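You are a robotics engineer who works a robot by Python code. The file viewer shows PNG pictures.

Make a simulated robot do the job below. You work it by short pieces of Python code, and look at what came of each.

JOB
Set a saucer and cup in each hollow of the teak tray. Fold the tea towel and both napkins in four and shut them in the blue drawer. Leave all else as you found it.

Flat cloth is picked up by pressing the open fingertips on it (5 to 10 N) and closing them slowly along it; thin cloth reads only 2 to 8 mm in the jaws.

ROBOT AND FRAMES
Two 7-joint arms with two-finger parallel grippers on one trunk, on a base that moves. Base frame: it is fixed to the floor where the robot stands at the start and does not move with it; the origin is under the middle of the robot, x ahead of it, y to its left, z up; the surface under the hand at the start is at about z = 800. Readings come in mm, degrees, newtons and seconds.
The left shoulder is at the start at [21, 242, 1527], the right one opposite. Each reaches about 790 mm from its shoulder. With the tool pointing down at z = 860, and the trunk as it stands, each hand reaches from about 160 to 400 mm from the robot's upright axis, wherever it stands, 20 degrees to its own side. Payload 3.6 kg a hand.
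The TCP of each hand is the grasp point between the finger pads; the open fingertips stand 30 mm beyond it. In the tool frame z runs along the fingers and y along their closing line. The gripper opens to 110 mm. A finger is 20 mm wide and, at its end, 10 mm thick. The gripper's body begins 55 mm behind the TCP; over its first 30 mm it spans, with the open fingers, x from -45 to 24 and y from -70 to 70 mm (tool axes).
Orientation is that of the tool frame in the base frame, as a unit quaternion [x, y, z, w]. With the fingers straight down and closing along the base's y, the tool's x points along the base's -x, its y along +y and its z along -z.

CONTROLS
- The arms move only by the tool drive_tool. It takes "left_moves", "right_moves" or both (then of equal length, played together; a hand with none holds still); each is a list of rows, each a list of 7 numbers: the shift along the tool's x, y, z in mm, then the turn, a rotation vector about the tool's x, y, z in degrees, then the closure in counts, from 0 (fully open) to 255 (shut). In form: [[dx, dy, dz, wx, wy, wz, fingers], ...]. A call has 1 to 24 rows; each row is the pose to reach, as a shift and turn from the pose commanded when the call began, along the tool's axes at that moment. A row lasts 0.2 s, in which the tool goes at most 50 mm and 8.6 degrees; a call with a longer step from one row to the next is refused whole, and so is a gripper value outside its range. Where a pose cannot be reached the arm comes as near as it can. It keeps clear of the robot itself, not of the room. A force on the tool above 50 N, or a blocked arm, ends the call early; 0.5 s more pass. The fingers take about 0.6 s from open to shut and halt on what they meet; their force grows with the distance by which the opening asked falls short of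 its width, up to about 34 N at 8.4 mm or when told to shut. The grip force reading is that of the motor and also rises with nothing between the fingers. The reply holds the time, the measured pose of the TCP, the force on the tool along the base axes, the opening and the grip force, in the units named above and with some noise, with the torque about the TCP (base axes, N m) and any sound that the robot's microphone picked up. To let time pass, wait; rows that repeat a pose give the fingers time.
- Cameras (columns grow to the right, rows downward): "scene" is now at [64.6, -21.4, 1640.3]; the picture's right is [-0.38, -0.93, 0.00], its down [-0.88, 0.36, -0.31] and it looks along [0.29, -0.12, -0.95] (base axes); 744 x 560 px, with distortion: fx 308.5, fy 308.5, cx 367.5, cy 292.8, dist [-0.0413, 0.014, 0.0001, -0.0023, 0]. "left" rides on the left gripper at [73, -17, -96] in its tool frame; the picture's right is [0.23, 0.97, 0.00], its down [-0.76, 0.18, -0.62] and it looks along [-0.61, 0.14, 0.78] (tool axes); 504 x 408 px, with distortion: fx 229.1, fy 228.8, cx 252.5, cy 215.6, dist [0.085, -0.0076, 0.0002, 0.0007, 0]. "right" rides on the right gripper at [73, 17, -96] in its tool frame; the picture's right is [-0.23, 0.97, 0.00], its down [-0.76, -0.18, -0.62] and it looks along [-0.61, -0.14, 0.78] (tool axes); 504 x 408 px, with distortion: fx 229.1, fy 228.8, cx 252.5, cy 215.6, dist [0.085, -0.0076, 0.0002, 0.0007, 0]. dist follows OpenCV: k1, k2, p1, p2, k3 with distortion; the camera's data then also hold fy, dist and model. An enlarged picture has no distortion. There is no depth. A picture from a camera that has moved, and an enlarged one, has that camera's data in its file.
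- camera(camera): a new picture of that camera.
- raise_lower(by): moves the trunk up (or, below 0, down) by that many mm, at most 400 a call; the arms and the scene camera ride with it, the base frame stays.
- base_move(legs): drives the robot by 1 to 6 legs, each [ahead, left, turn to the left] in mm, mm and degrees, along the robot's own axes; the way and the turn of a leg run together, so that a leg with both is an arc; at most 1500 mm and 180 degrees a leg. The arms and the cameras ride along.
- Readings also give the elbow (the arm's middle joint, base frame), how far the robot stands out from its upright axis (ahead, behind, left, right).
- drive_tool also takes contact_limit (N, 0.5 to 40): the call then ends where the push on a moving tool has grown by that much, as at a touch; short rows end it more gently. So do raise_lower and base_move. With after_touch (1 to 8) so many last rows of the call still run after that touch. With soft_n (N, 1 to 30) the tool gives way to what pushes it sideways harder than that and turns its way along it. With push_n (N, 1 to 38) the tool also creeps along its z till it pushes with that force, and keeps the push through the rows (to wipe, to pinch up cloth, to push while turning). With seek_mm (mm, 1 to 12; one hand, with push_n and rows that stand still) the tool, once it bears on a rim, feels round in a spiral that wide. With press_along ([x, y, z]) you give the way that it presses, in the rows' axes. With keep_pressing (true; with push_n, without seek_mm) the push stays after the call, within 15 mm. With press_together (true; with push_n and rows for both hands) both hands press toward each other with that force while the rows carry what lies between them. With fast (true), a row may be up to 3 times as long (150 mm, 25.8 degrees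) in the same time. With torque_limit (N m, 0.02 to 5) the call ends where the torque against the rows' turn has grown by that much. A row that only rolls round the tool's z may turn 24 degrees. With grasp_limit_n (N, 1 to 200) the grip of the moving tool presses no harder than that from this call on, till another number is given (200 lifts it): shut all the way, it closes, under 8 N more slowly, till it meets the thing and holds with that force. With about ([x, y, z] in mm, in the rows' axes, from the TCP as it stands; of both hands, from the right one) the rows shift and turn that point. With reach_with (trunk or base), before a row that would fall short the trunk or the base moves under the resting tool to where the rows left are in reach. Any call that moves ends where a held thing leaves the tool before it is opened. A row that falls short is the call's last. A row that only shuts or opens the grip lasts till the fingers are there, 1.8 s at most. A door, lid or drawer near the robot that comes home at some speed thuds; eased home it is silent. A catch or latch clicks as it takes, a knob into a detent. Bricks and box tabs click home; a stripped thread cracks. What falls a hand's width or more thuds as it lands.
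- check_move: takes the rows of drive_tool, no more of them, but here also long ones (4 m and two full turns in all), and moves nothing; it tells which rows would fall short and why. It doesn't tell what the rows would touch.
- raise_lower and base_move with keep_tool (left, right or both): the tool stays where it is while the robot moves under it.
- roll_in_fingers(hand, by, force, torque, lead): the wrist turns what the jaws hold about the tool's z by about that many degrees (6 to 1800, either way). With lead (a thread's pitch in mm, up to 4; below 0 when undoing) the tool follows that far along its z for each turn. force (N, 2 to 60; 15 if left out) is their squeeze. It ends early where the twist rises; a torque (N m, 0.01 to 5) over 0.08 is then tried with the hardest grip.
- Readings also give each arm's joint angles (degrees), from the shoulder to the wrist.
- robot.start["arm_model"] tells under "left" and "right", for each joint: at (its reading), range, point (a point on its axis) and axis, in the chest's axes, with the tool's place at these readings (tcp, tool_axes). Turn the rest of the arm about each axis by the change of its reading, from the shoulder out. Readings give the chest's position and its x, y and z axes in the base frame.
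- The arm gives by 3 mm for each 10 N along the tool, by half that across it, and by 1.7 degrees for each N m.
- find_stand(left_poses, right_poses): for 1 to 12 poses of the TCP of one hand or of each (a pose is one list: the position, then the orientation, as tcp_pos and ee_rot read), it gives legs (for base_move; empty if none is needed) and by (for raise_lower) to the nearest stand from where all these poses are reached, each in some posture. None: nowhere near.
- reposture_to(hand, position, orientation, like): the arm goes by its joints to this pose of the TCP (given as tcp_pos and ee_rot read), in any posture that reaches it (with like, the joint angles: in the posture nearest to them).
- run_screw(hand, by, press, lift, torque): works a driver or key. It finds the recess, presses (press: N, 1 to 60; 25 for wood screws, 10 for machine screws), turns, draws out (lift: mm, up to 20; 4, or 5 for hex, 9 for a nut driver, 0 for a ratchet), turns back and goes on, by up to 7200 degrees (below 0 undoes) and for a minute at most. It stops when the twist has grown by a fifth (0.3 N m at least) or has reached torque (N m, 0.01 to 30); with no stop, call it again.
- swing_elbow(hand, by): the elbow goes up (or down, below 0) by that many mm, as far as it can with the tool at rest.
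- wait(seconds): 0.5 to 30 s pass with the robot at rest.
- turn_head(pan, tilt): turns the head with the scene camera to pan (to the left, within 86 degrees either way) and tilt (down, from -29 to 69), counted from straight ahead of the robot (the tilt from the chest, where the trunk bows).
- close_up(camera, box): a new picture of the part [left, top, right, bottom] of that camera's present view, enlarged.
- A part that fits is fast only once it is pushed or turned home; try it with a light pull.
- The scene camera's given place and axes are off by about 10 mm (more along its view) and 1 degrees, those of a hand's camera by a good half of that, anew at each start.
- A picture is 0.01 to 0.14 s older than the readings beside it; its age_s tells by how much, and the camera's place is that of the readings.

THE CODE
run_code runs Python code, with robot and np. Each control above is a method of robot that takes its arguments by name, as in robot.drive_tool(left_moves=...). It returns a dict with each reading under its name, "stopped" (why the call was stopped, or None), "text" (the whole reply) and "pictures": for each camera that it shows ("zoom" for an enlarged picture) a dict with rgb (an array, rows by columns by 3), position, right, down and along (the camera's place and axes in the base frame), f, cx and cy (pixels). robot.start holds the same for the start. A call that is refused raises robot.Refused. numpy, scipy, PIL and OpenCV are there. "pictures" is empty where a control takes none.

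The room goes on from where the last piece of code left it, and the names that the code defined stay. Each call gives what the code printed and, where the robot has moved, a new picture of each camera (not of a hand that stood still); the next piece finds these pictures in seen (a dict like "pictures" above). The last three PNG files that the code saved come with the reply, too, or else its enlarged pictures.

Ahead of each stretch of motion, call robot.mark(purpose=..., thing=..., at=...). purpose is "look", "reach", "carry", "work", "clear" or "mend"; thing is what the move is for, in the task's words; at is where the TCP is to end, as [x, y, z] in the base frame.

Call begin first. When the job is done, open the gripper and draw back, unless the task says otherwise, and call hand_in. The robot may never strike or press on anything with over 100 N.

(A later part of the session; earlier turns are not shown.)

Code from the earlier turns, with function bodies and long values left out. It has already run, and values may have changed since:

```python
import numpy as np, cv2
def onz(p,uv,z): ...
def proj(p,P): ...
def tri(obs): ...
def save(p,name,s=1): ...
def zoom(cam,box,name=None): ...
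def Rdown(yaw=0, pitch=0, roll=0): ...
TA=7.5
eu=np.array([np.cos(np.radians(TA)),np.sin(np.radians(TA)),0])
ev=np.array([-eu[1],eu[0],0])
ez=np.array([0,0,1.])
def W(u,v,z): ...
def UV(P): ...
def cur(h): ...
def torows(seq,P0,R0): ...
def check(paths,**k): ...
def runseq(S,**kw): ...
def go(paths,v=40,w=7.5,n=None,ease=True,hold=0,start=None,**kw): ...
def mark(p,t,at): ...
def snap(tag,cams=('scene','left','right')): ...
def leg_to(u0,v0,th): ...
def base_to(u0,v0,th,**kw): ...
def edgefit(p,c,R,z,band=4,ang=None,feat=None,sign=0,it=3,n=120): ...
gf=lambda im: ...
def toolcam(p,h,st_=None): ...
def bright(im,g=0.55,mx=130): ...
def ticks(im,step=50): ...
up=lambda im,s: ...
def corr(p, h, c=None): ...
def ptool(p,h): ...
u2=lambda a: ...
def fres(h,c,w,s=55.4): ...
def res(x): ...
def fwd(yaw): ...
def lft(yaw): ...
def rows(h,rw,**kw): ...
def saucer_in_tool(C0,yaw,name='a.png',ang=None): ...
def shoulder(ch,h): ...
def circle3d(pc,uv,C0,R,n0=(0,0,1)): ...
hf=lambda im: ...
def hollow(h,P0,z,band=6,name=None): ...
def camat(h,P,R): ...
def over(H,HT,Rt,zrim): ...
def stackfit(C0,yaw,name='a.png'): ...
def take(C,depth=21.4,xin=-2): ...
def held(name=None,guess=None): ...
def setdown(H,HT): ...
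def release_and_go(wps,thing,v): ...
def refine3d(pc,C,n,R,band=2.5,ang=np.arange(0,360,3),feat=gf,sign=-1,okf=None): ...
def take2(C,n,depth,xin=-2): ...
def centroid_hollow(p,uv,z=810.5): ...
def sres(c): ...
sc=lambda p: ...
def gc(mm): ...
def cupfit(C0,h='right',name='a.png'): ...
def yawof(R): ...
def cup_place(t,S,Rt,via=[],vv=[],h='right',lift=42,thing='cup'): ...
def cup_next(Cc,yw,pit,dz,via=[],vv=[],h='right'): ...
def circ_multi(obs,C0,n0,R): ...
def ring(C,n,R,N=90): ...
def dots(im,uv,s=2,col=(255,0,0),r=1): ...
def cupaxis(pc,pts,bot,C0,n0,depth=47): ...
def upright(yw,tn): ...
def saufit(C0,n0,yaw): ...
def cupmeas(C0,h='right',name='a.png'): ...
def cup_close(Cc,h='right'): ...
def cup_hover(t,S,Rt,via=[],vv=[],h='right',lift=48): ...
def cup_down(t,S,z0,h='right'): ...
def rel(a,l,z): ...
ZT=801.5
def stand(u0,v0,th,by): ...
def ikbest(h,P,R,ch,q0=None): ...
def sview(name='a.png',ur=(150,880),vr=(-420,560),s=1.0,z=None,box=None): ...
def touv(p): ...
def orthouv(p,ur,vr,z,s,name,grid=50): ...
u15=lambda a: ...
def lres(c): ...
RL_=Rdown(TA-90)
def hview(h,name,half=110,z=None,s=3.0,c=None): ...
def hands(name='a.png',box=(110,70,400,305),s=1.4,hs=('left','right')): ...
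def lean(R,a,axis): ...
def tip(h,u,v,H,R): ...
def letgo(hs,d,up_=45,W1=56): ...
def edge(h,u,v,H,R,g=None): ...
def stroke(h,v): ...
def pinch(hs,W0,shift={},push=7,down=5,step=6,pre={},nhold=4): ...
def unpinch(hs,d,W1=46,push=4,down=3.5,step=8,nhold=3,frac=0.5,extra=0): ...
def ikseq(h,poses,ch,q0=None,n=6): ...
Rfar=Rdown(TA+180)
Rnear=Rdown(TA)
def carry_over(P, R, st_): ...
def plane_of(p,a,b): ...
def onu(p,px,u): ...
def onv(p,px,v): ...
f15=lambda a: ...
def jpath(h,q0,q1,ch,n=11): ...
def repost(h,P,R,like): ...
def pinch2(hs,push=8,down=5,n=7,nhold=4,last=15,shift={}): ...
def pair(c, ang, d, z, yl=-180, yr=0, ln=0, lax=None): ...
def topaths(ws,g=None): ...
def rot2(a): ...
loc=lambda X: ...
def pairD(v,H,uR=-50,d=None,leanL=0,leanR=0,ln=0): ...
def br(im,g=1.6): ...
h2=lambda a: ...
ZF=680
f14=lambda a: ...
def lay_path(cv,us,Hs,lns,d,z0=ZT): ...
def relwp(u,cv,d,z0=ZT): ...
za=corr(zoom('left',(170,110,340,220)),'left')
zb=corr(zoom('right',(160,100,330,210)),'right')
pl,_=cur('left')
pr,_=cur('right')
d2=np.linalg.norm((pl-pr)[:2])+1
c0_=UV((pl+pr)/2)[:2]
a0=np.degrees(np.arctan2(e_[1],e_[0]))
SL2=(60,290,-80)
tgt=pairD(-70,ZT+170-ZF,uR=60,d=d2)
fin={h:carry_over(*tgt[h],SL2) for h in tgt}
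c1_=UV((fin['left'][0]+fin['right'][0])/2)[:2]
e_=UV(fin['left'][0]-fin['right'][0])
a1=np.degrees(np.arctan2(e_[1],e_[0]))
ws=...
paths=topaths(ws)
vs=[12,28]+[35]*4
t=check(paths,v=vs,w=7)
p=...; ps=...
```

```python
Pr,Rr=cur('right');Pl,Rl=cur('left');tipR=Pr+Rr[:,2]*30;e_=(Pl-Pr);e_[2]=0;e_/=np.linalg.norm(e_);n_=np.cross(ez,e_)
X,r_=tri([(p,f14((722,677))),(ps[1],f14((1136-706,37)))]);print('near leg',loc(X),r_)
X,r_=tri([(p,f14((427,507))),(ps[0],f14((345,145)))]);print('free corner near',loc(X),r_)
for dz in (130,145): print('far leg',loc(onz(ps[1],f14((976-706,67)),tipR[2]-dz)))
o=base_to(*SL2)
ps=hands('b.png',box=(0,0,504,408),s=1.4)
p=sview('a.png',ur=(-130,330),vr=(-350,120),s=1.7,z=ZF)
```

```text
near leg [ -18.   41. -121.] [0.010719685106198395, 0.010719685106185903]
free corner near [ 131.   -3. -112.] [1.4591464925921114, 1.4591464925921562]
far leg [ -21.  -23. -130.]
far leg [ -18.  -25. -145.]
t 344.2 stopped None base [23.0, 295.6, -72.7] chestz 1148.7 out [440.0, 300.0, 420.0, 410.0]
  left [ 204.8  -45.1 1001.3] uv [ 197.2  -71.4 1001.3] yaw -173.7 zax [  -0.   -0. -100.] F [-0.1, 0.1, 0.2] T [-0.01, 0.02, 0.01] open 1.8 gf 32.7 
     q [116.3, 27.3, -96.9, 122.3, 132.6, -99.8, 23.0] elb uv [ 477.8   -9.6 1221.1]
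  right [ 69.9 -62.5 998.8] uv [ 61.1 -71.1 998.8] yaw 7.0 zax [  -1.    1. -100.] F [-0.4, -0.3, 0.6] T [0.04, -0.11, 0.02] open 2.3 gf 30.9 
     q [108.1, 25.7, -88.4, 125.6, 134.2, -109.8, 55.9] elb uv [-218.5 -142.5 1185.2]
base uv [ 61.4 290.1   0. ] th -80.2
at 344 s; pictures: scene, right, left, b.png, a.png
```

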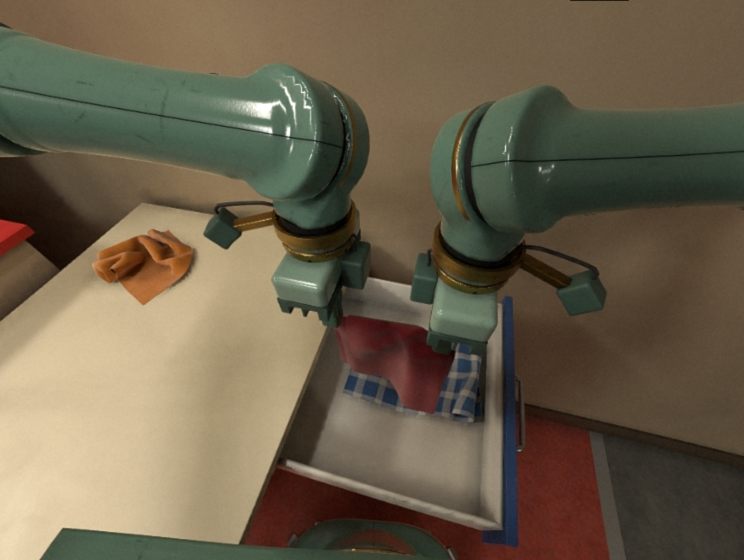

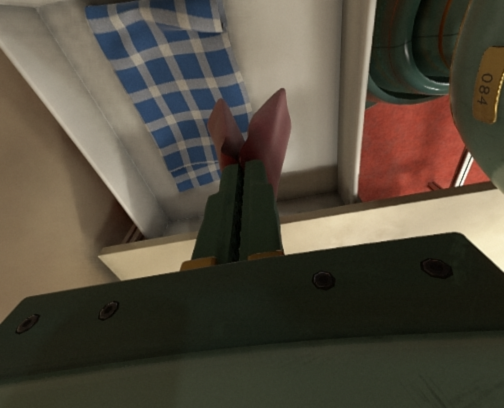

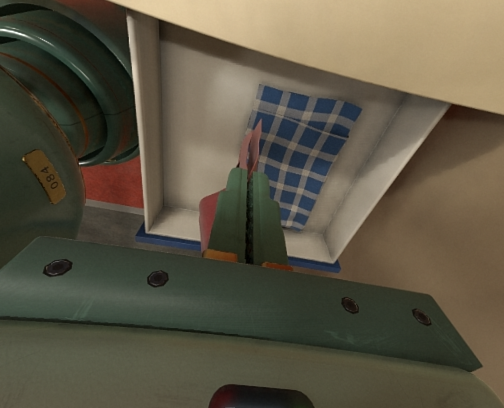

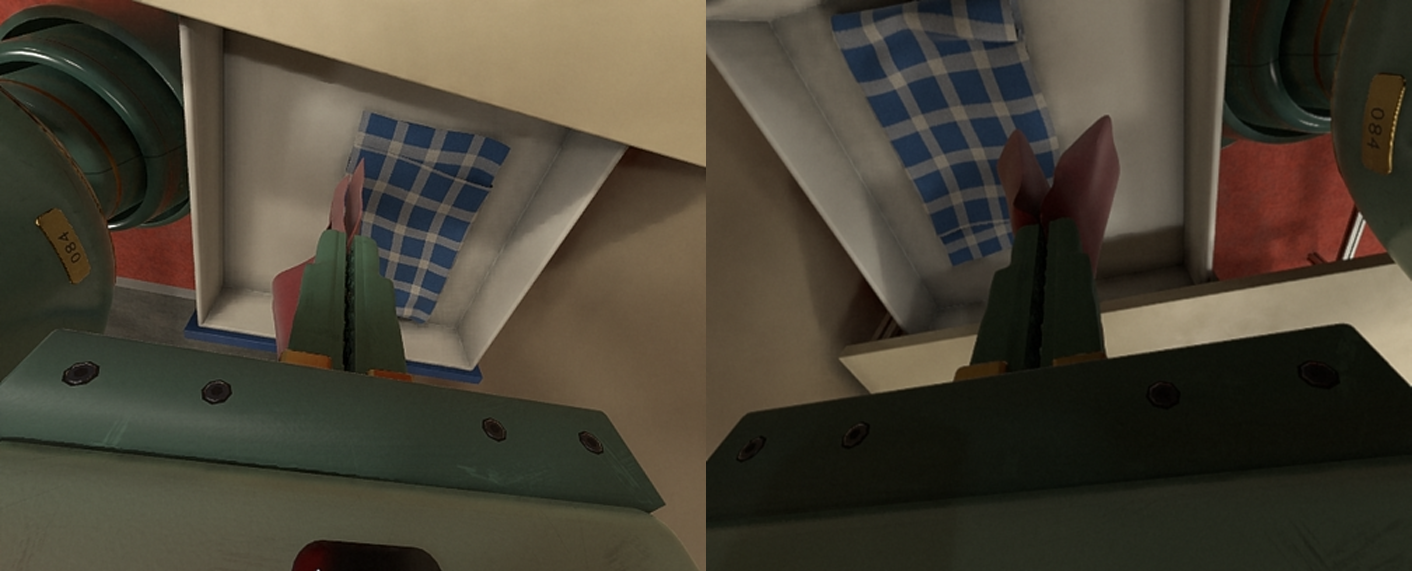

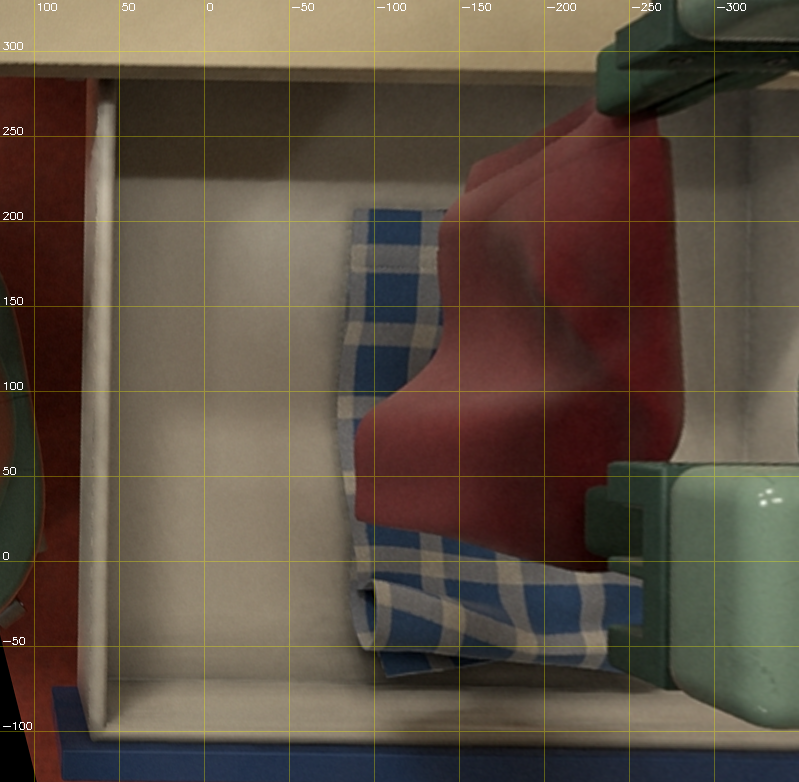

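```python
print('near rim inner',UV(onz(p,proj(p,W(100,54,ZF)),762)),UV(onz(ps[0],f14((190,150)),762)),UV(onz(ps[1],f14((1215-706,150)),762)),'table edge',UV(onz(ps[0],f14((400,75)),ZT)),UV(onz(p,proj(p,W(291,-50,ZF)),ZT)))
def pD2(v,H,uR,l=0,ln=0): return pairD(v,H,uR=uR,d=d2,leanL=l,leanR=l,ln=ln)
ws=[pD2(-160,175,80),pD2(-163,138,82),pD2(-112,127,83,3),pD2(-45,70,83,10)]
ws2=[pD2(0,30,83,15),pD2(24,9,83,15,-3)]
t=check(topaths(ws+ws2),v=22)
if 'every row' in t:
    o=go(topaths(ws),v=[40,22,20,22])
    ps=hands('b.png',box=(0,0,504,408),s=1.4)
    p=sc(zoom('scene',(230,280,520,520)));save(up(br(p['rgb'],1.4),1.4),'a.png')
```

```text
near rim inner [100.1  62.7 762. ] [154.9  73.2 762. ] [111.9  68.6 762. ] table edge [253.7 -98.8 801.5] [253.2 -16.4 801.5]
20 rows: every row is in reach
t 348.2 stopped None base [23.0, 295.6, -72.6] chestz 1149.0 out [450.0, 300.0, 390.0, 420.0]
  left [218.4 -19.  783.2] uv [214.1 -47.3 783.2] yaw -173.5 zax [ 17.   2. -98.] F [-0.8, 0.0, 0.3] T [-0.02, 0.04, 0.01] open 1.8 gf 33.4 
     q [89.8, 20.7, -114.0, 116.2, 96.9, -96.4, 29.7] elb uv [ 449.4  -26.8 1077.9]
  right [ 82.7 -34.4 779.7] uv [ 77.5 -44.9 779.7] yaw 6.7 zax [ 18.   3. -98.] F [0.1, -0.3, 0.4] T [0.04, -0.12, 0.02] open 2.3 gf 31.0 
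     q [69.0, 28.2, -95.2, 122.0, 81.1, -93.7, 44.9] elb uv [-239.   -99.4  992. ]
  >> left joints allow a turn about the tool's z of: [200.0, -140.0] | right joints allow a turn about the tool's z of: [130.0, -220.0]
at 348 s; pictures: scene, right, left, b.png, a.png
```

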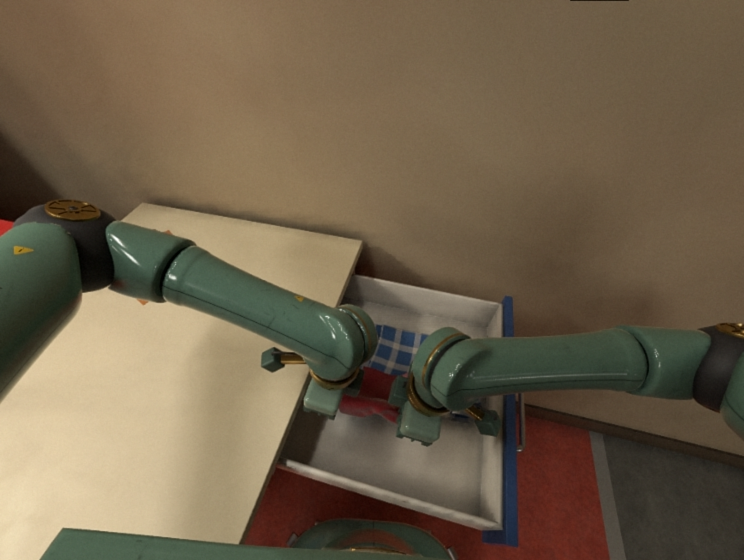

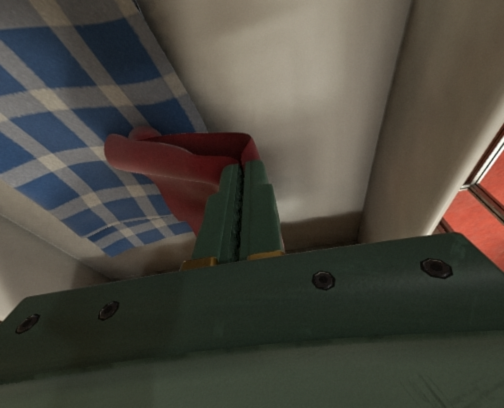

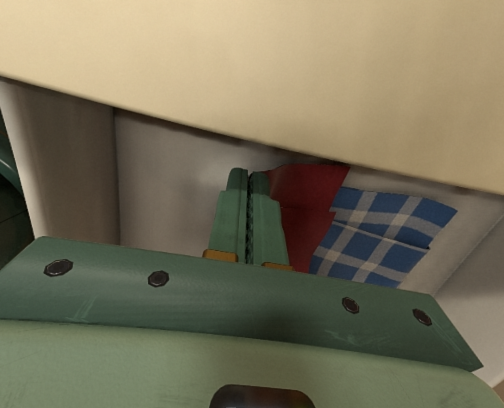

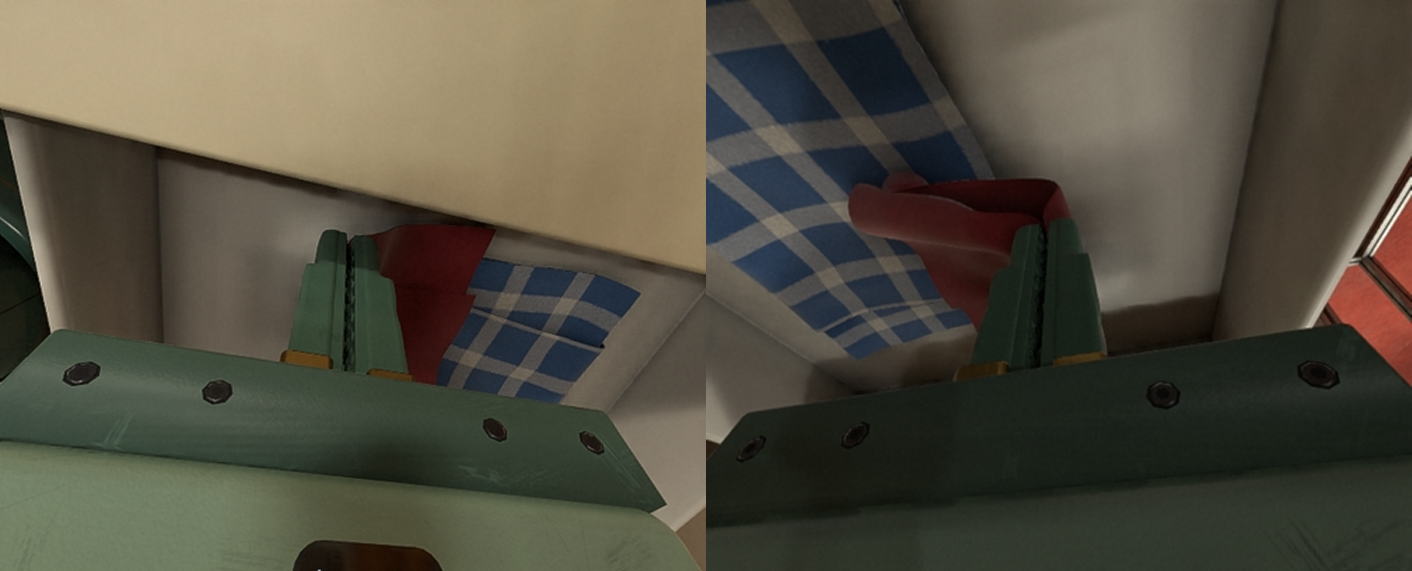

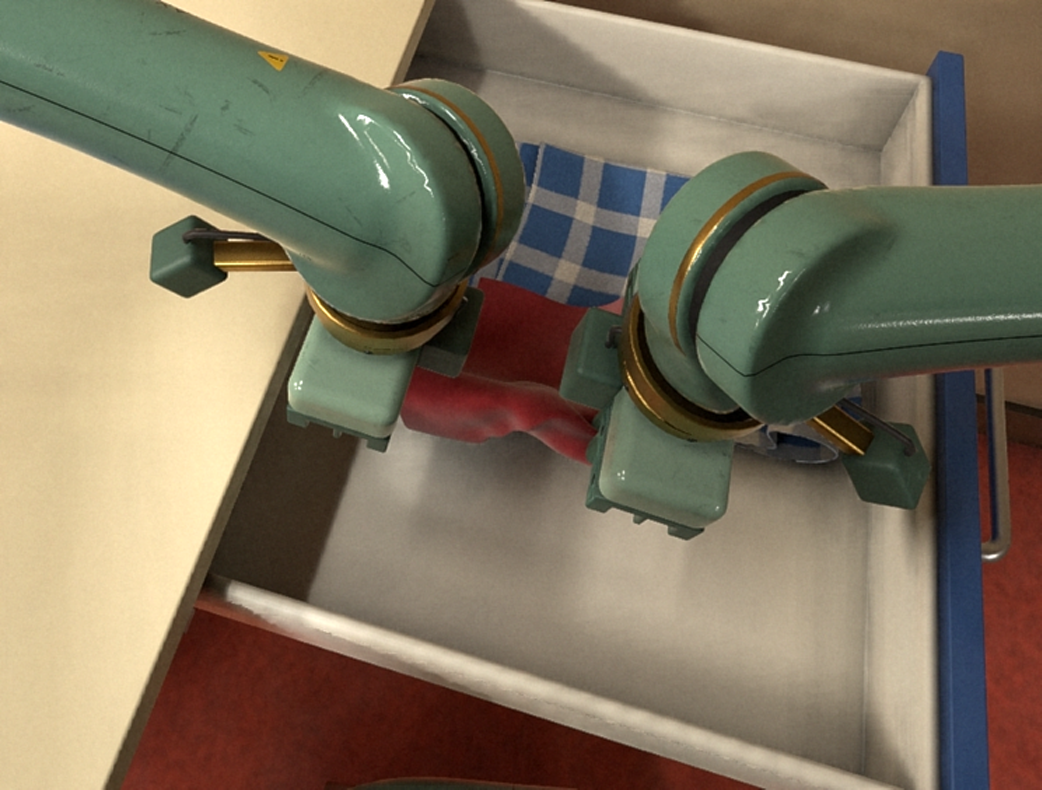

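```python
ws2=[pD2(0,32,83,15),pD2(27,14,83,15)]
o=go(topaths(ws2),v=[20,14])
ps=hands('b.png',box=(0,0,504,408),s=1.4)
```

```text
t 350.1 stopped None base [23.0, 295.6, -72.6] chestz 1149.0 out [450.0, 300.0, 370.0, 430.0]
  left [205.7  51.6 726.7] uv [210.7  24.3 726.7] yaw -173.2 zax [ 26.   4. -97.] F [-0.5, 0.2, 0.5] T [-0.05, 0.01, -0.01] open 1.8 gf 33.3 
     q [82.4, 14.6, -123.4, 118.4, 88.7, -99.0, 44.7] elb uv [ 418.2  -26.9 1034. ]
  right [ 71.7  35.6 722.6] uv [ 75.7  25.9 722.6] yaw 6.8 zax [ 25.   3. -97.] F [-0.1, -0.5, 0.7] T [0.05, -0.08, 0.05] open 2.3 gf 30.9 
     q [55.7, 28.4, -100.5, 124.0, 60.0, -88.5, 47.9] elb uv [-248.3  -56.2  938.9]
  >> left joints allow a turn about the tool's z of: [210.0, -120.0] | right joints allow a turn about the tool's z of: [150.0, -170.0]
at 350 s; pictures: scene, right, left, b.png
```

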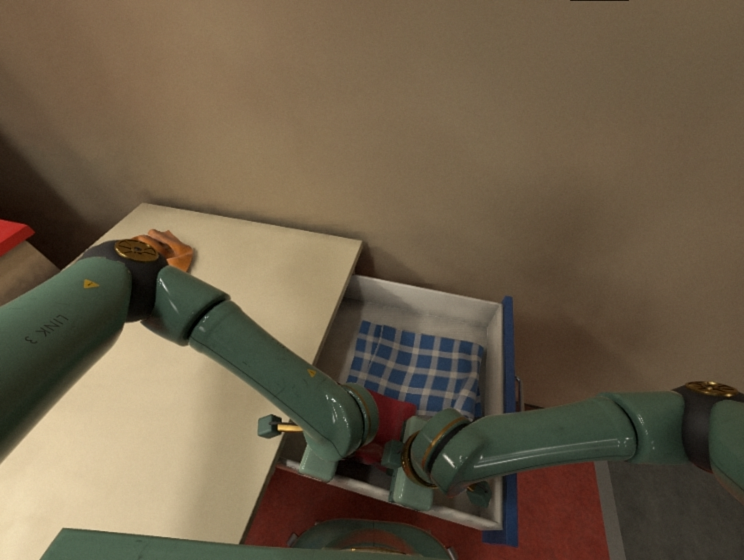

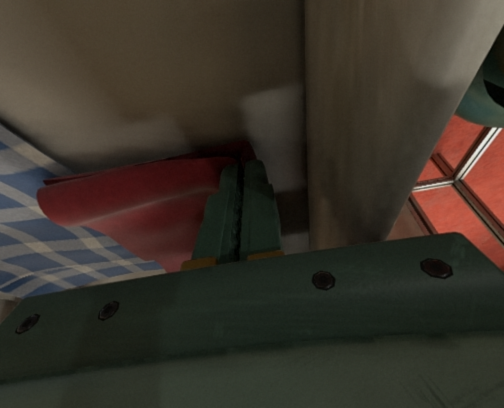

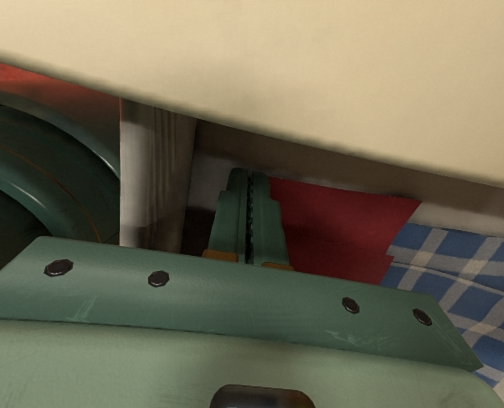

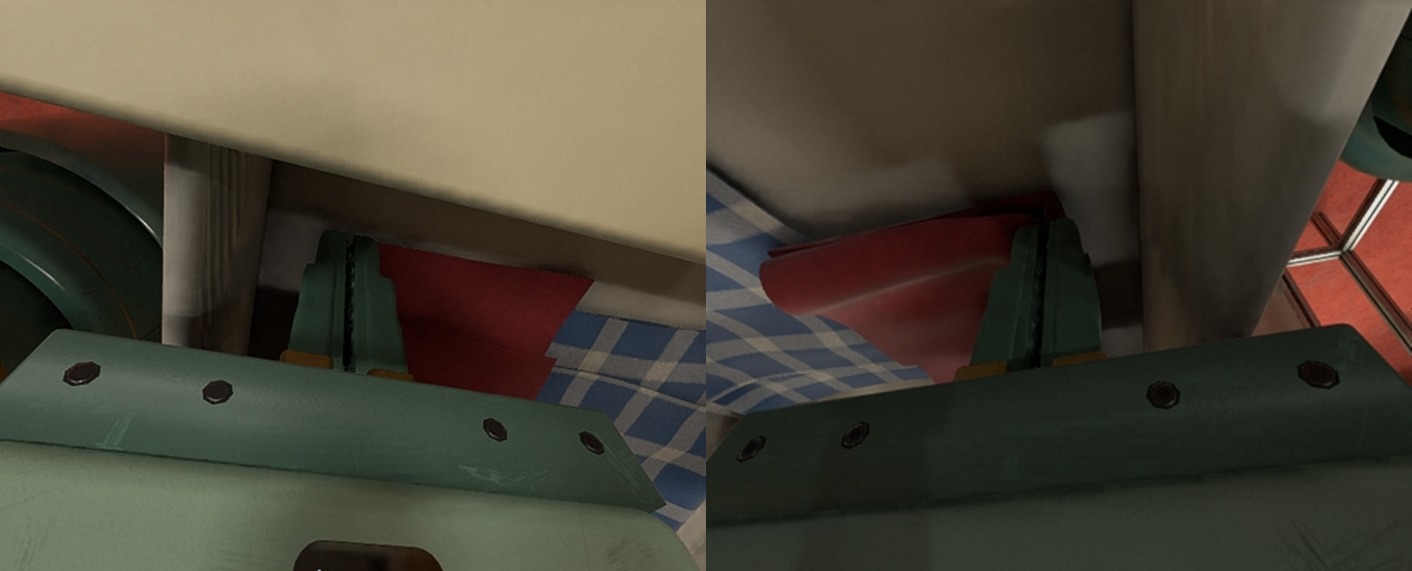

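```python
RC1=Rdown(TA-106)
pl,Rl=cur('left');pr,Rr=cur('right')
paths={}
for h,(P,R) in (('left',(pl,Rl)),('right',(pr,Rr))):
    paths[h]=[(P+ev*5+ez*1,R,gc(14)),(P+ev*9+ez*6,R,gc(16)),(P+ev*9+ez*22-eu*3,R,gc(16)),(P-ev*10+ez*70-eu*10,R,gc(22))]
paths['left']+=[(W(205,-40,890),lean(Rdown(TA-175),-6,ev),gc(30)),(W(400,-85,905),Rdown(TA-145),gc(46)),tip('left',630,-128,65,RC1)+(gc(46),)]
paths['right']+=[(W(55,-45,880),lean(Rdown(TA+3),-6,ev),gc(30)),(W(45,-90,915),Rdown(TA+15),gc(46)),(W(40,-130,930),Rdown(TA+35),gc(46))]
vs=[6,7,14,30,40,48,48]
t=check(paths,v=vs,w=8.3)
mark('reach','orange napkin',tip('left',645,-140,0,RC1)[0])
if 'every row' in t:
    o=go(paths,v=vs,w=8.3)
    pl_=corr(zoom('left',(0,0,504,408)),'left');save(up(pl_['rgb'],2),'b.png')
    p=sc(zoom('scene',(270,290,530,520)));save(up(br(p['rgb'],1.4),1.4),'a.png')
```

```text
18 rows: every row is in reach
t 354.5 stopped None base [23.0, 295.6, -72.6] chestz 1147.9 out [570.0, 300.0, 580.0, 440.0]
  left [641.7 -43.3 900.8] uv [ 630.6 -126.7  900.8] yaw -98.5 zax [   0.   -0. -100.] F [0.2, 0.4, 0.3] T [-0.05, 0.02, -0.01] open 45.0 gf 0.1 
     q [101.1, 69.0, -100.5, 82.0, 120.4, -95.6, 15.7] elb uv [ 615.  159. 1140.]
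  right [  55.5 -123.7  930.1] uv [  38.9 -129.9  930.1] yaw 42.1 zax [   0.    0. -100.] F [-0.7, -0.2, 0.3] T [0.04, -0.09, -0.02] open 44.5 gf 0.1 
     q [90.5, 31.5, -83.6, 119.1, 122.0, -116.9, 11.4] elb uv [-249.5 -134.5 1097.8]
  >> left joints allow a turn about the tool's z of: [190.0, -160.0] | right joints allow a turn about the tool's z of: [200.0, -210.0]
at 355 s; pictures: scene, right, left, b.png, a.png
```

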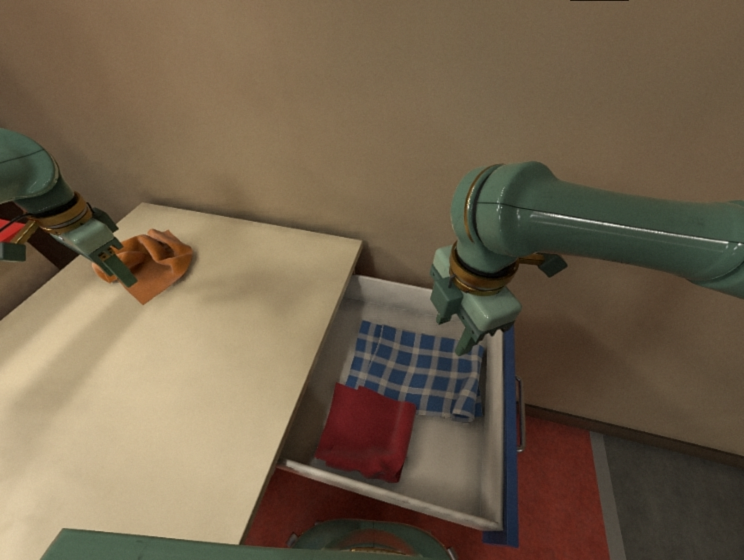

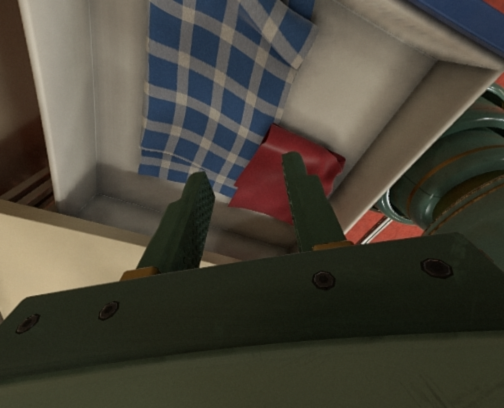

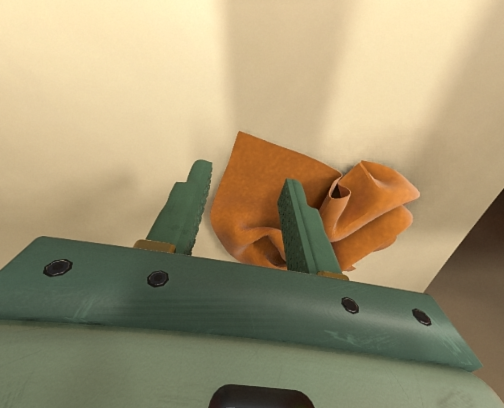

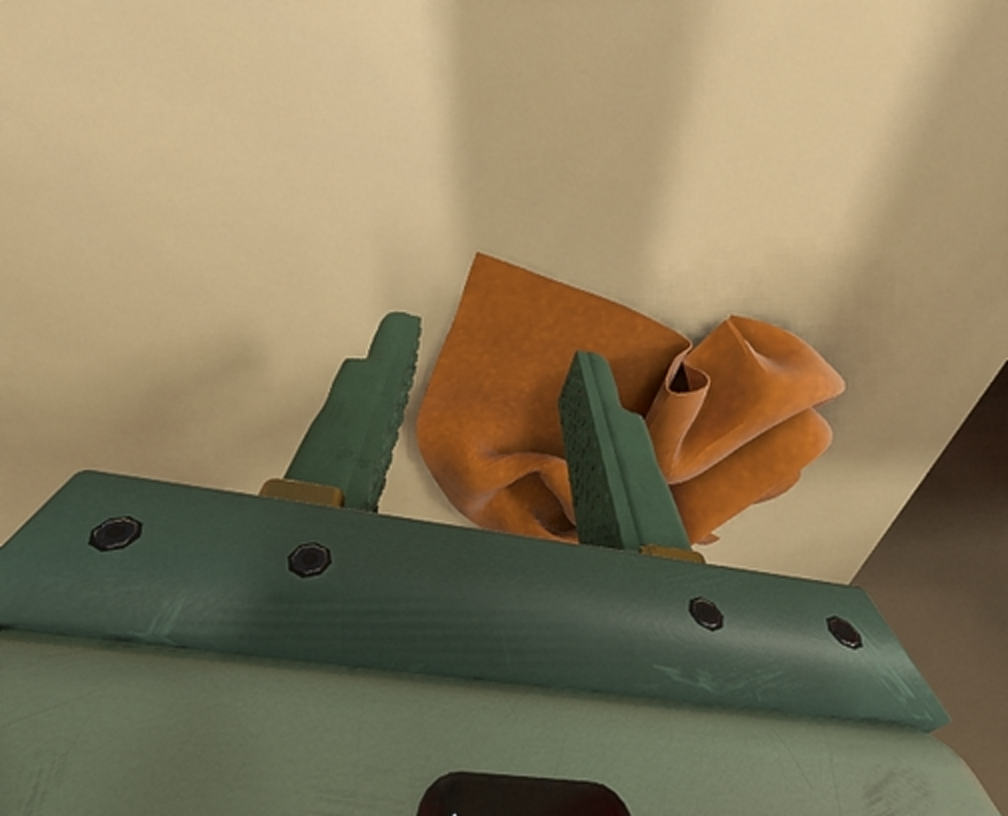

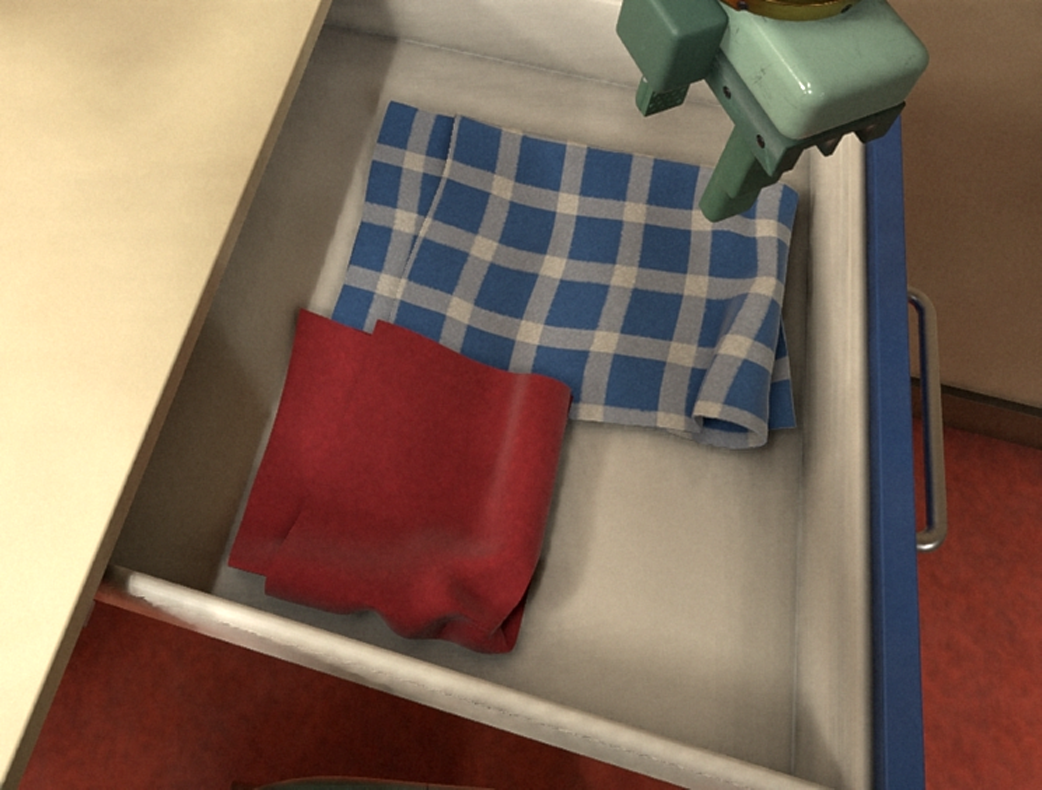

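```python
for nm,px in (('bot corner',(300,310)),('top corner',(378,321)),('fold far',(570,385)),('fold near',(512,652)),('near free',(229,566)),('near top',(266,592))): print(nm,UV(onz(p,f14(px),ZF+8)))
K1=UV(onz(pl_,h2((477,253)),ZT+1));Ka=UV(onz(pl_,h2((440,360)),ZT+1));Kb=UV(onz(pl_,h2((640,312)),ZT+1));print(K1,Ka,Kb)
zo=corr(zoom('left',(190,110,440,290)),'left');save(up(br(zo['rgb'],1.2),2),'b.png')
zs=sc(zoom('scene',(85,215,205,310)));save(up(br(zs['rgb'],1.2),1.3),'a.png')
```

```text
bot corner [ 225.  -101.8  688. ]
top corner [ 177.5 -106.6  688. ]
fold far [ 60.1 -96.5 688. ]
fold near [ 68.9  41.2 688. ]
near free [219.   39.1 688. ]
near top [196.4  45.8 688. ]
[ 623.1 -117.5  802.5] [ 601.3 -165.6  802.5] [ 691.3 -146.6  802.5]
at 355 s; pictures: b.png, a.png
```

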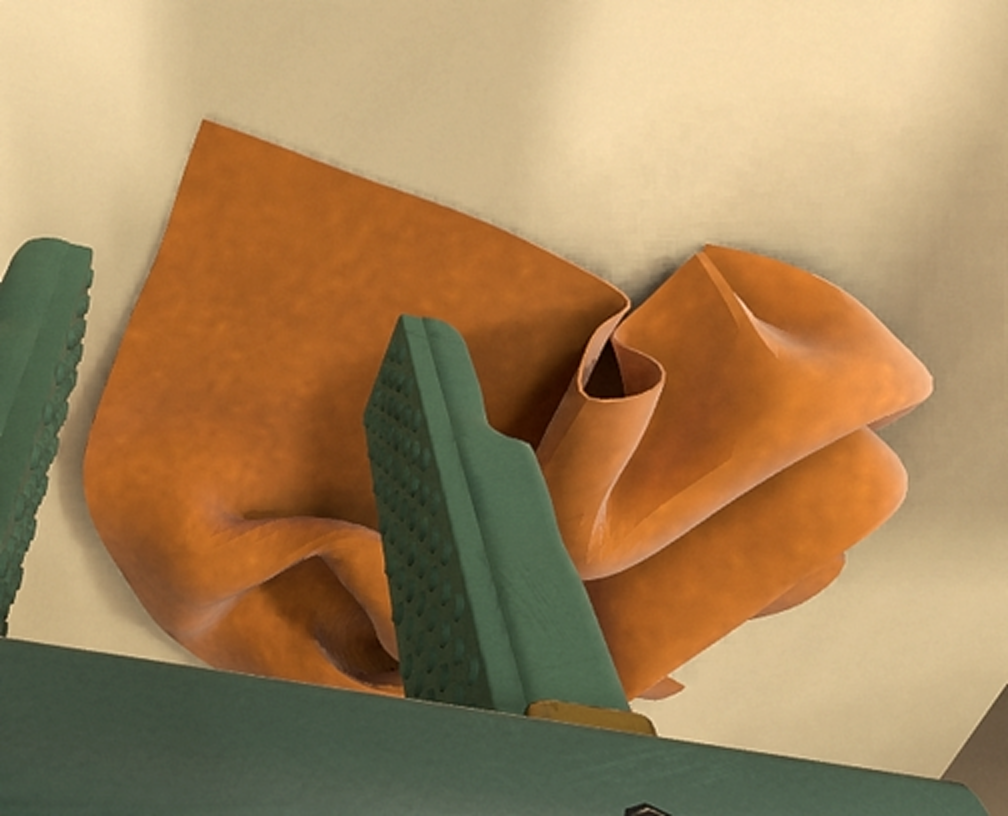

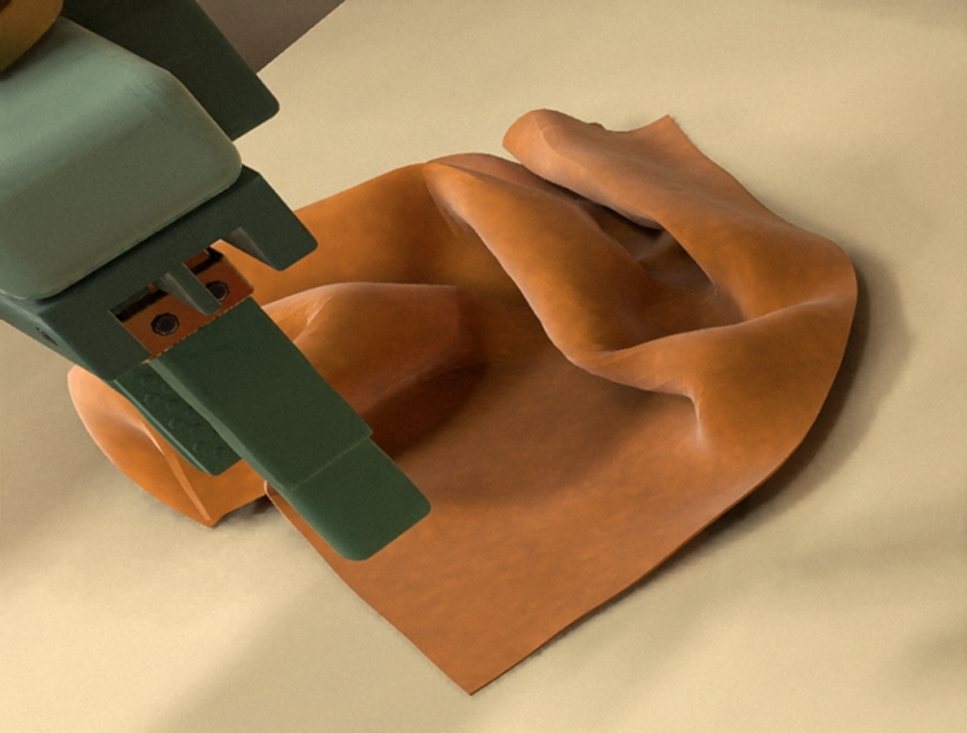

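```python
RC1=Rdown(TA-113)
paths={'left':[tip('left',644,-141,30,RC1),tip('left',645.7,-143.4,4,RC1)]}
t=check(paths,v=[25,15])
if 'every row' in t:
    o=go(paths,v=[25,15])
    o=pinch2(('left',),push=7,down=5.5,n=6)
    pl_=corr(zoom('left',(110,70,400,305)),'left');save(up(pl_['rgb'],1.6),'b.png')
```

```text
5 rows: every row is in reach
t 356.0 stopped None base [23.0, 295.6, -72.6] chestz 1148.9 out [580.0, 300.0, 570.0, 440.0]
  left [658.3 -58.1 838.6] uv [ 645.1 -143.5  838.6] yaw -105.5 zax [   0.    0. -100.] F [0.0, 0.0, 0.5] T [-0.01, -0.01, -0.01] open 45.0 gf 0.1 
     q [93.2, 62.5, -101.7, 70.2, 117.5, -85.4, -0.6] elb uv [ 602.9  128.5 1117.8]
  >> left joints allow a turn about the tool's z of: [170.0, -180.0]
t 358.9 stopped None base [23.0, 295.6, -72.6] chestz 1149.1 out [580.0, 300.0, 570.0, 440.0]
  left [658.4 -58.3 834.3] uv [ 645.2 -143.7  834.3] yaw -105.1 zax [  -0.   -0. -100.] F [-1.1, 0.5, 7.8] T [-0.02, 0.08, -0.01] open 2.1 gf 32.8 
     q [92.2, 62.4, -101.1, 69.5, 117.3, -84.4, -1.2] elb uv [ 602.   128.4 1114.8]
  >> left joints allow a turn about the tool's z of: [170.0, -180.0]
at 359 s; pictures: scene, left, b.png
```

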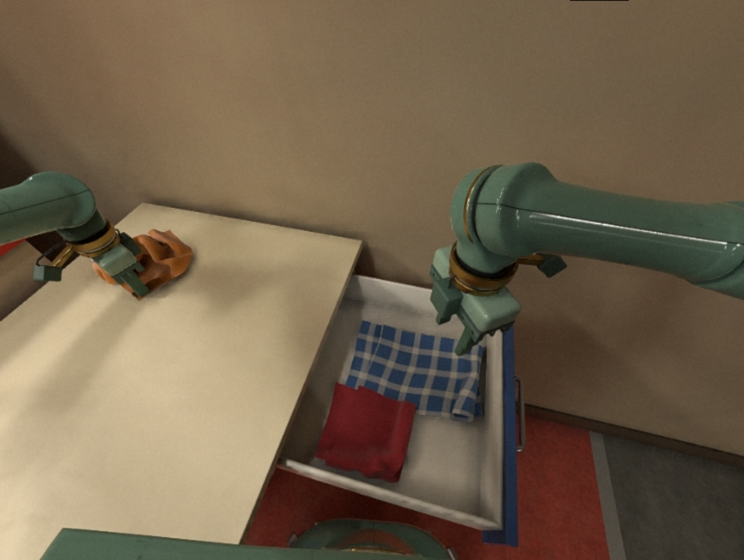

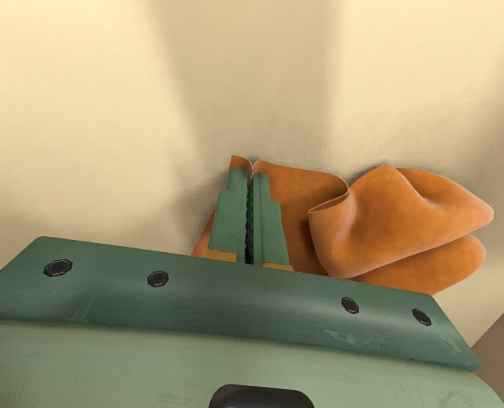

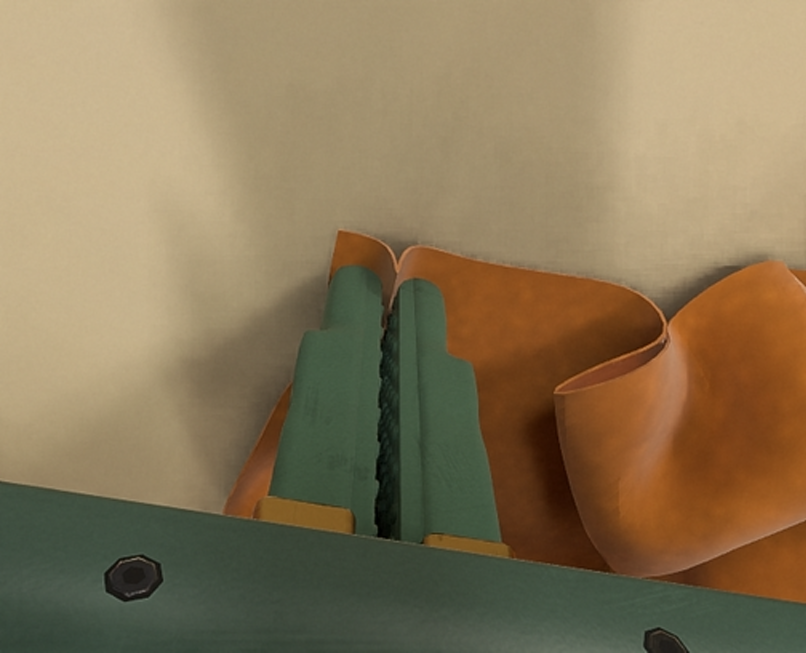

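```python
SO=(45,283,-25)
pr,Rr=cur('right')
prn=rel(430,-250,935)
paths={'left':[tip('left',640,-138,18,RC1),tip('left',540,-60,22,Rdown(TA-95)),tip('left',455,50,22,Rdown(TA-85))],'right':[(pr,Rr),(0.5*(pr+prn),Rr),(prn,Rr)]}
t=check(paths,v=[12,30,30])
mark('work','orange napkin',tip('left',400,240,20,RL_)[0])
if 'every row' in t:
    o=go(paths,v=[12,30,30])
    p=sview('a.png',ur=(250,850),vr=(-400,150),s=1.3)
```

```text
12 rows: every row is in reach
t 361.8 stopped None base [23.0, 295.6, -72.6] chestz 1148.9 out [490.0, 300.0, 620.0, 560.0]
  left [445.3 110.9 853.3] uv [456.   51.8 853.3] yaw -77.8 zax [   0.    0. -100.] F [0.3, 0.2, 0.2] T [-0.03, 0.02, -0.03] open 2.1 gf 32.3 
     q [91.1, 88.7, -105.7, 139.9, 96.0, -88.6, 74.7] elb uv [ 626.4  268.6 1131.9]
  right [ -86.1 -189.5  934.8] uv [-110.1 -176.6  934.8] yaw 42.1 zax [   0.    0. -100.] F [-0.6, -0.4, 0.5] T [0.07, -0.08, 0.0] open 44.5 gf 0.1 
     q [84.8, 57.9, -75.2, 121.7, 123.0, -117.4, -12.6] elb uv [-375.4  -62.6 1100.9]
  >> left joints allow a turn about the tool's z of: [240.0, -90.0] | right joints allow a turn about the tool's z of: [190.0, -180.0]
at 362 s; pictures: scene, right, left, a.png
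```

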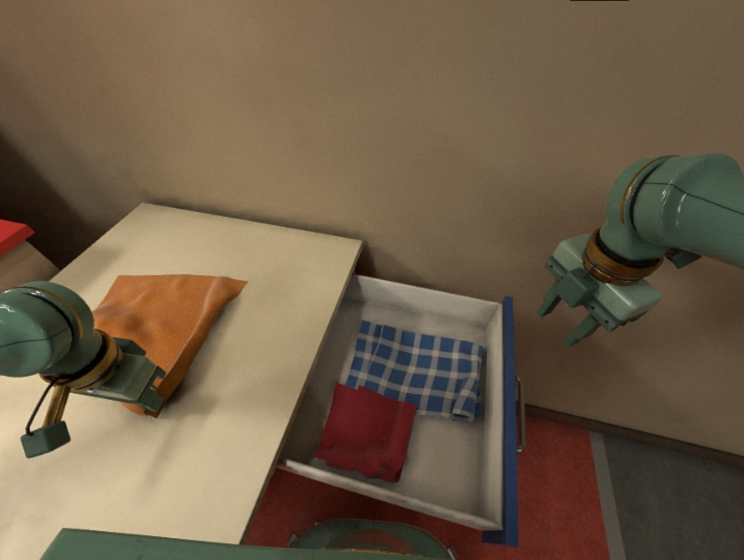

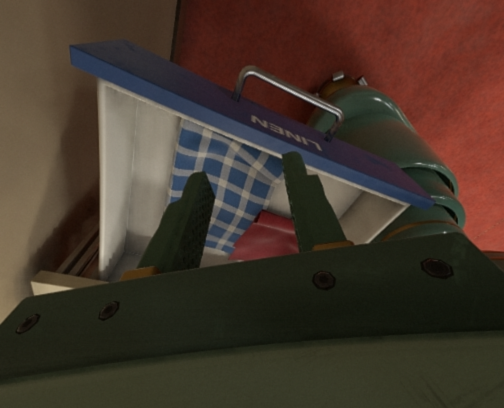

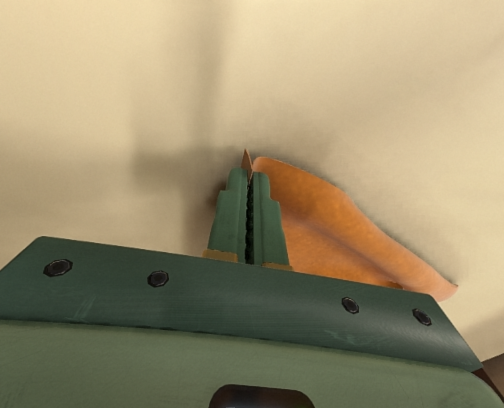

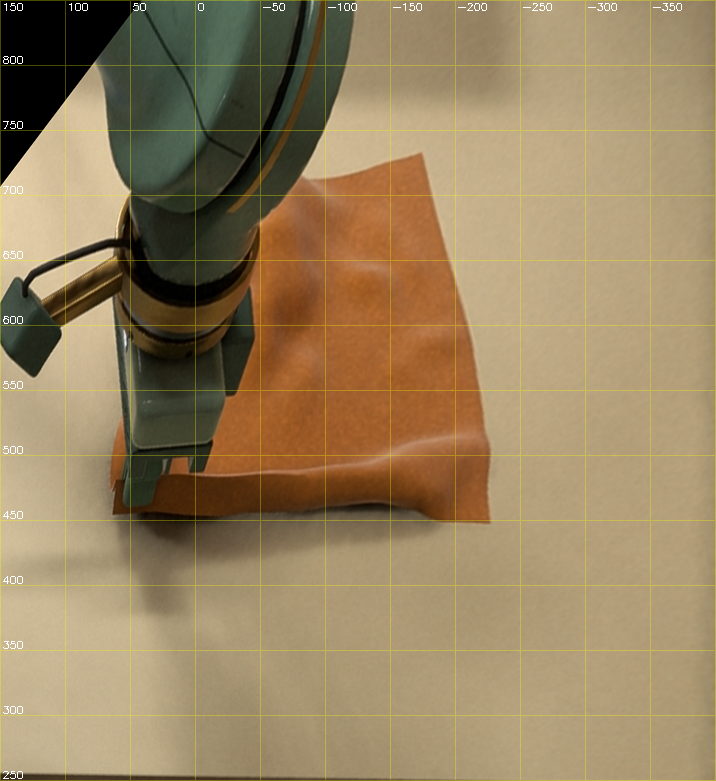

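```python
mark('work','orange napkin',tip('left',310,215,15,RL_)[0])
o=base_to(*SO,keep_tool='left')
p=sview('a.png',ur=(250,850),vr=(-300,300),s=1.3)
```

```text
t 369.9 stopped None base [11.1, 283.2, -17.4] chestz 1148.4 out [530.0, 300.0, 300.0, 560.0]
  left [446.4 110.5 853.4] uv [457.   51.3 853.4] yaw -77.7 zax [   0.    1. -100.] F [-0.2, 0.2, 0.3] T [-0.03, -0.04, -0.04] open 2.1 gf 32.3 
     q [93.5, 4.2, -99.7, 83.7, 112.5, -95.2, 49.1] elb uv [ 503.5  330.1 1100.9]
  right [343.  -80.8 935.2] uv [ 329.5 -124.9  935.2] yaw 97.2 zax [   0.   -0. -100.] F [0.0, -0.8, 0.4] T [0.12, 0.01, -0.01] open 44.5 gf 0.1 
     q [85.0, 57.9, -75.2, 121.7, 123.2, -117.5, -12.5] elb uv [  84.5 -276.4 1100.8]
base uv [ 48.  279.3   0. ] th -24.9
at 370 s; pictures: scene, right, a.png
```

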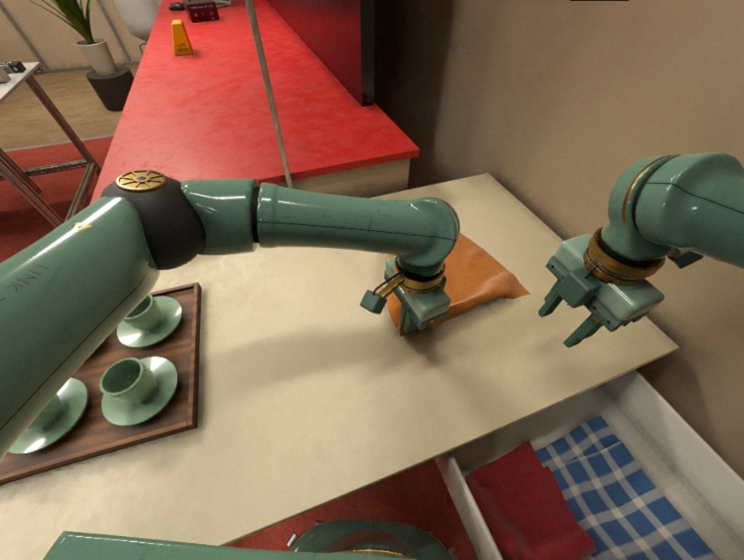

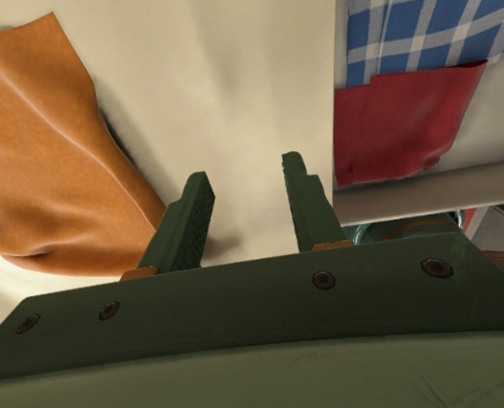

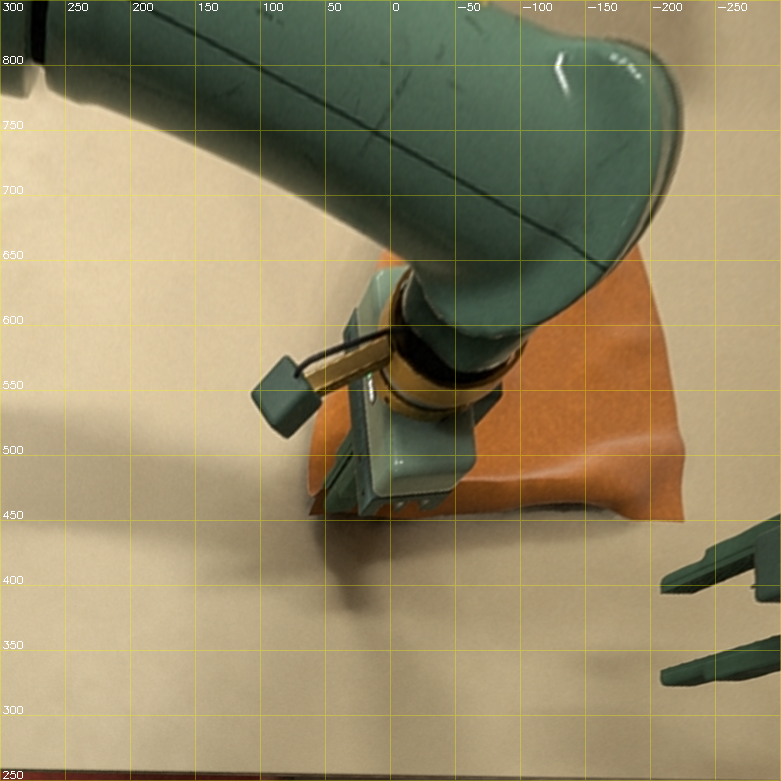

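```python
paths={'left':[tip('left',400,130,18,Rdown(TA-85)),tip('left',345,225,15,Rdown(TA-88))]}
t=check(paths,v=30)
if 'every row' in t:
    o=go(paths,v=30)
    p=sview('a.png',ur=(250,750),vr=(-200,300),s=1.6)
    ps=hands('b.png',box=(0,0,504,408),s=1.4)
```

```text
8 rows: every row is in reach
t 371.9 stopped None base [11.1, 283.2, -17.4] chestz 1148.4 out [490.0, 300.0, 410.0, 560.0]
  left [312.8 269.  850.3] uv [345.2 225.9 850.3] yaw -80.3 zax [  -0.   -0. -100.] F [-0.1, 0.2, 0.1] T [-0.03, -0.03, -0.03] open 2.1 gf 32.5 
     q [96.4, 23.7, -110.3, 134.2, 99.1, -92.0, 77.5] elb uv [ 533.8  432.9 1114.1]
  >> left joints allow a turn about the tool's z of: [250.0, -90.0]
at 372 s; pictures: scene, left, a.png, b.png
```

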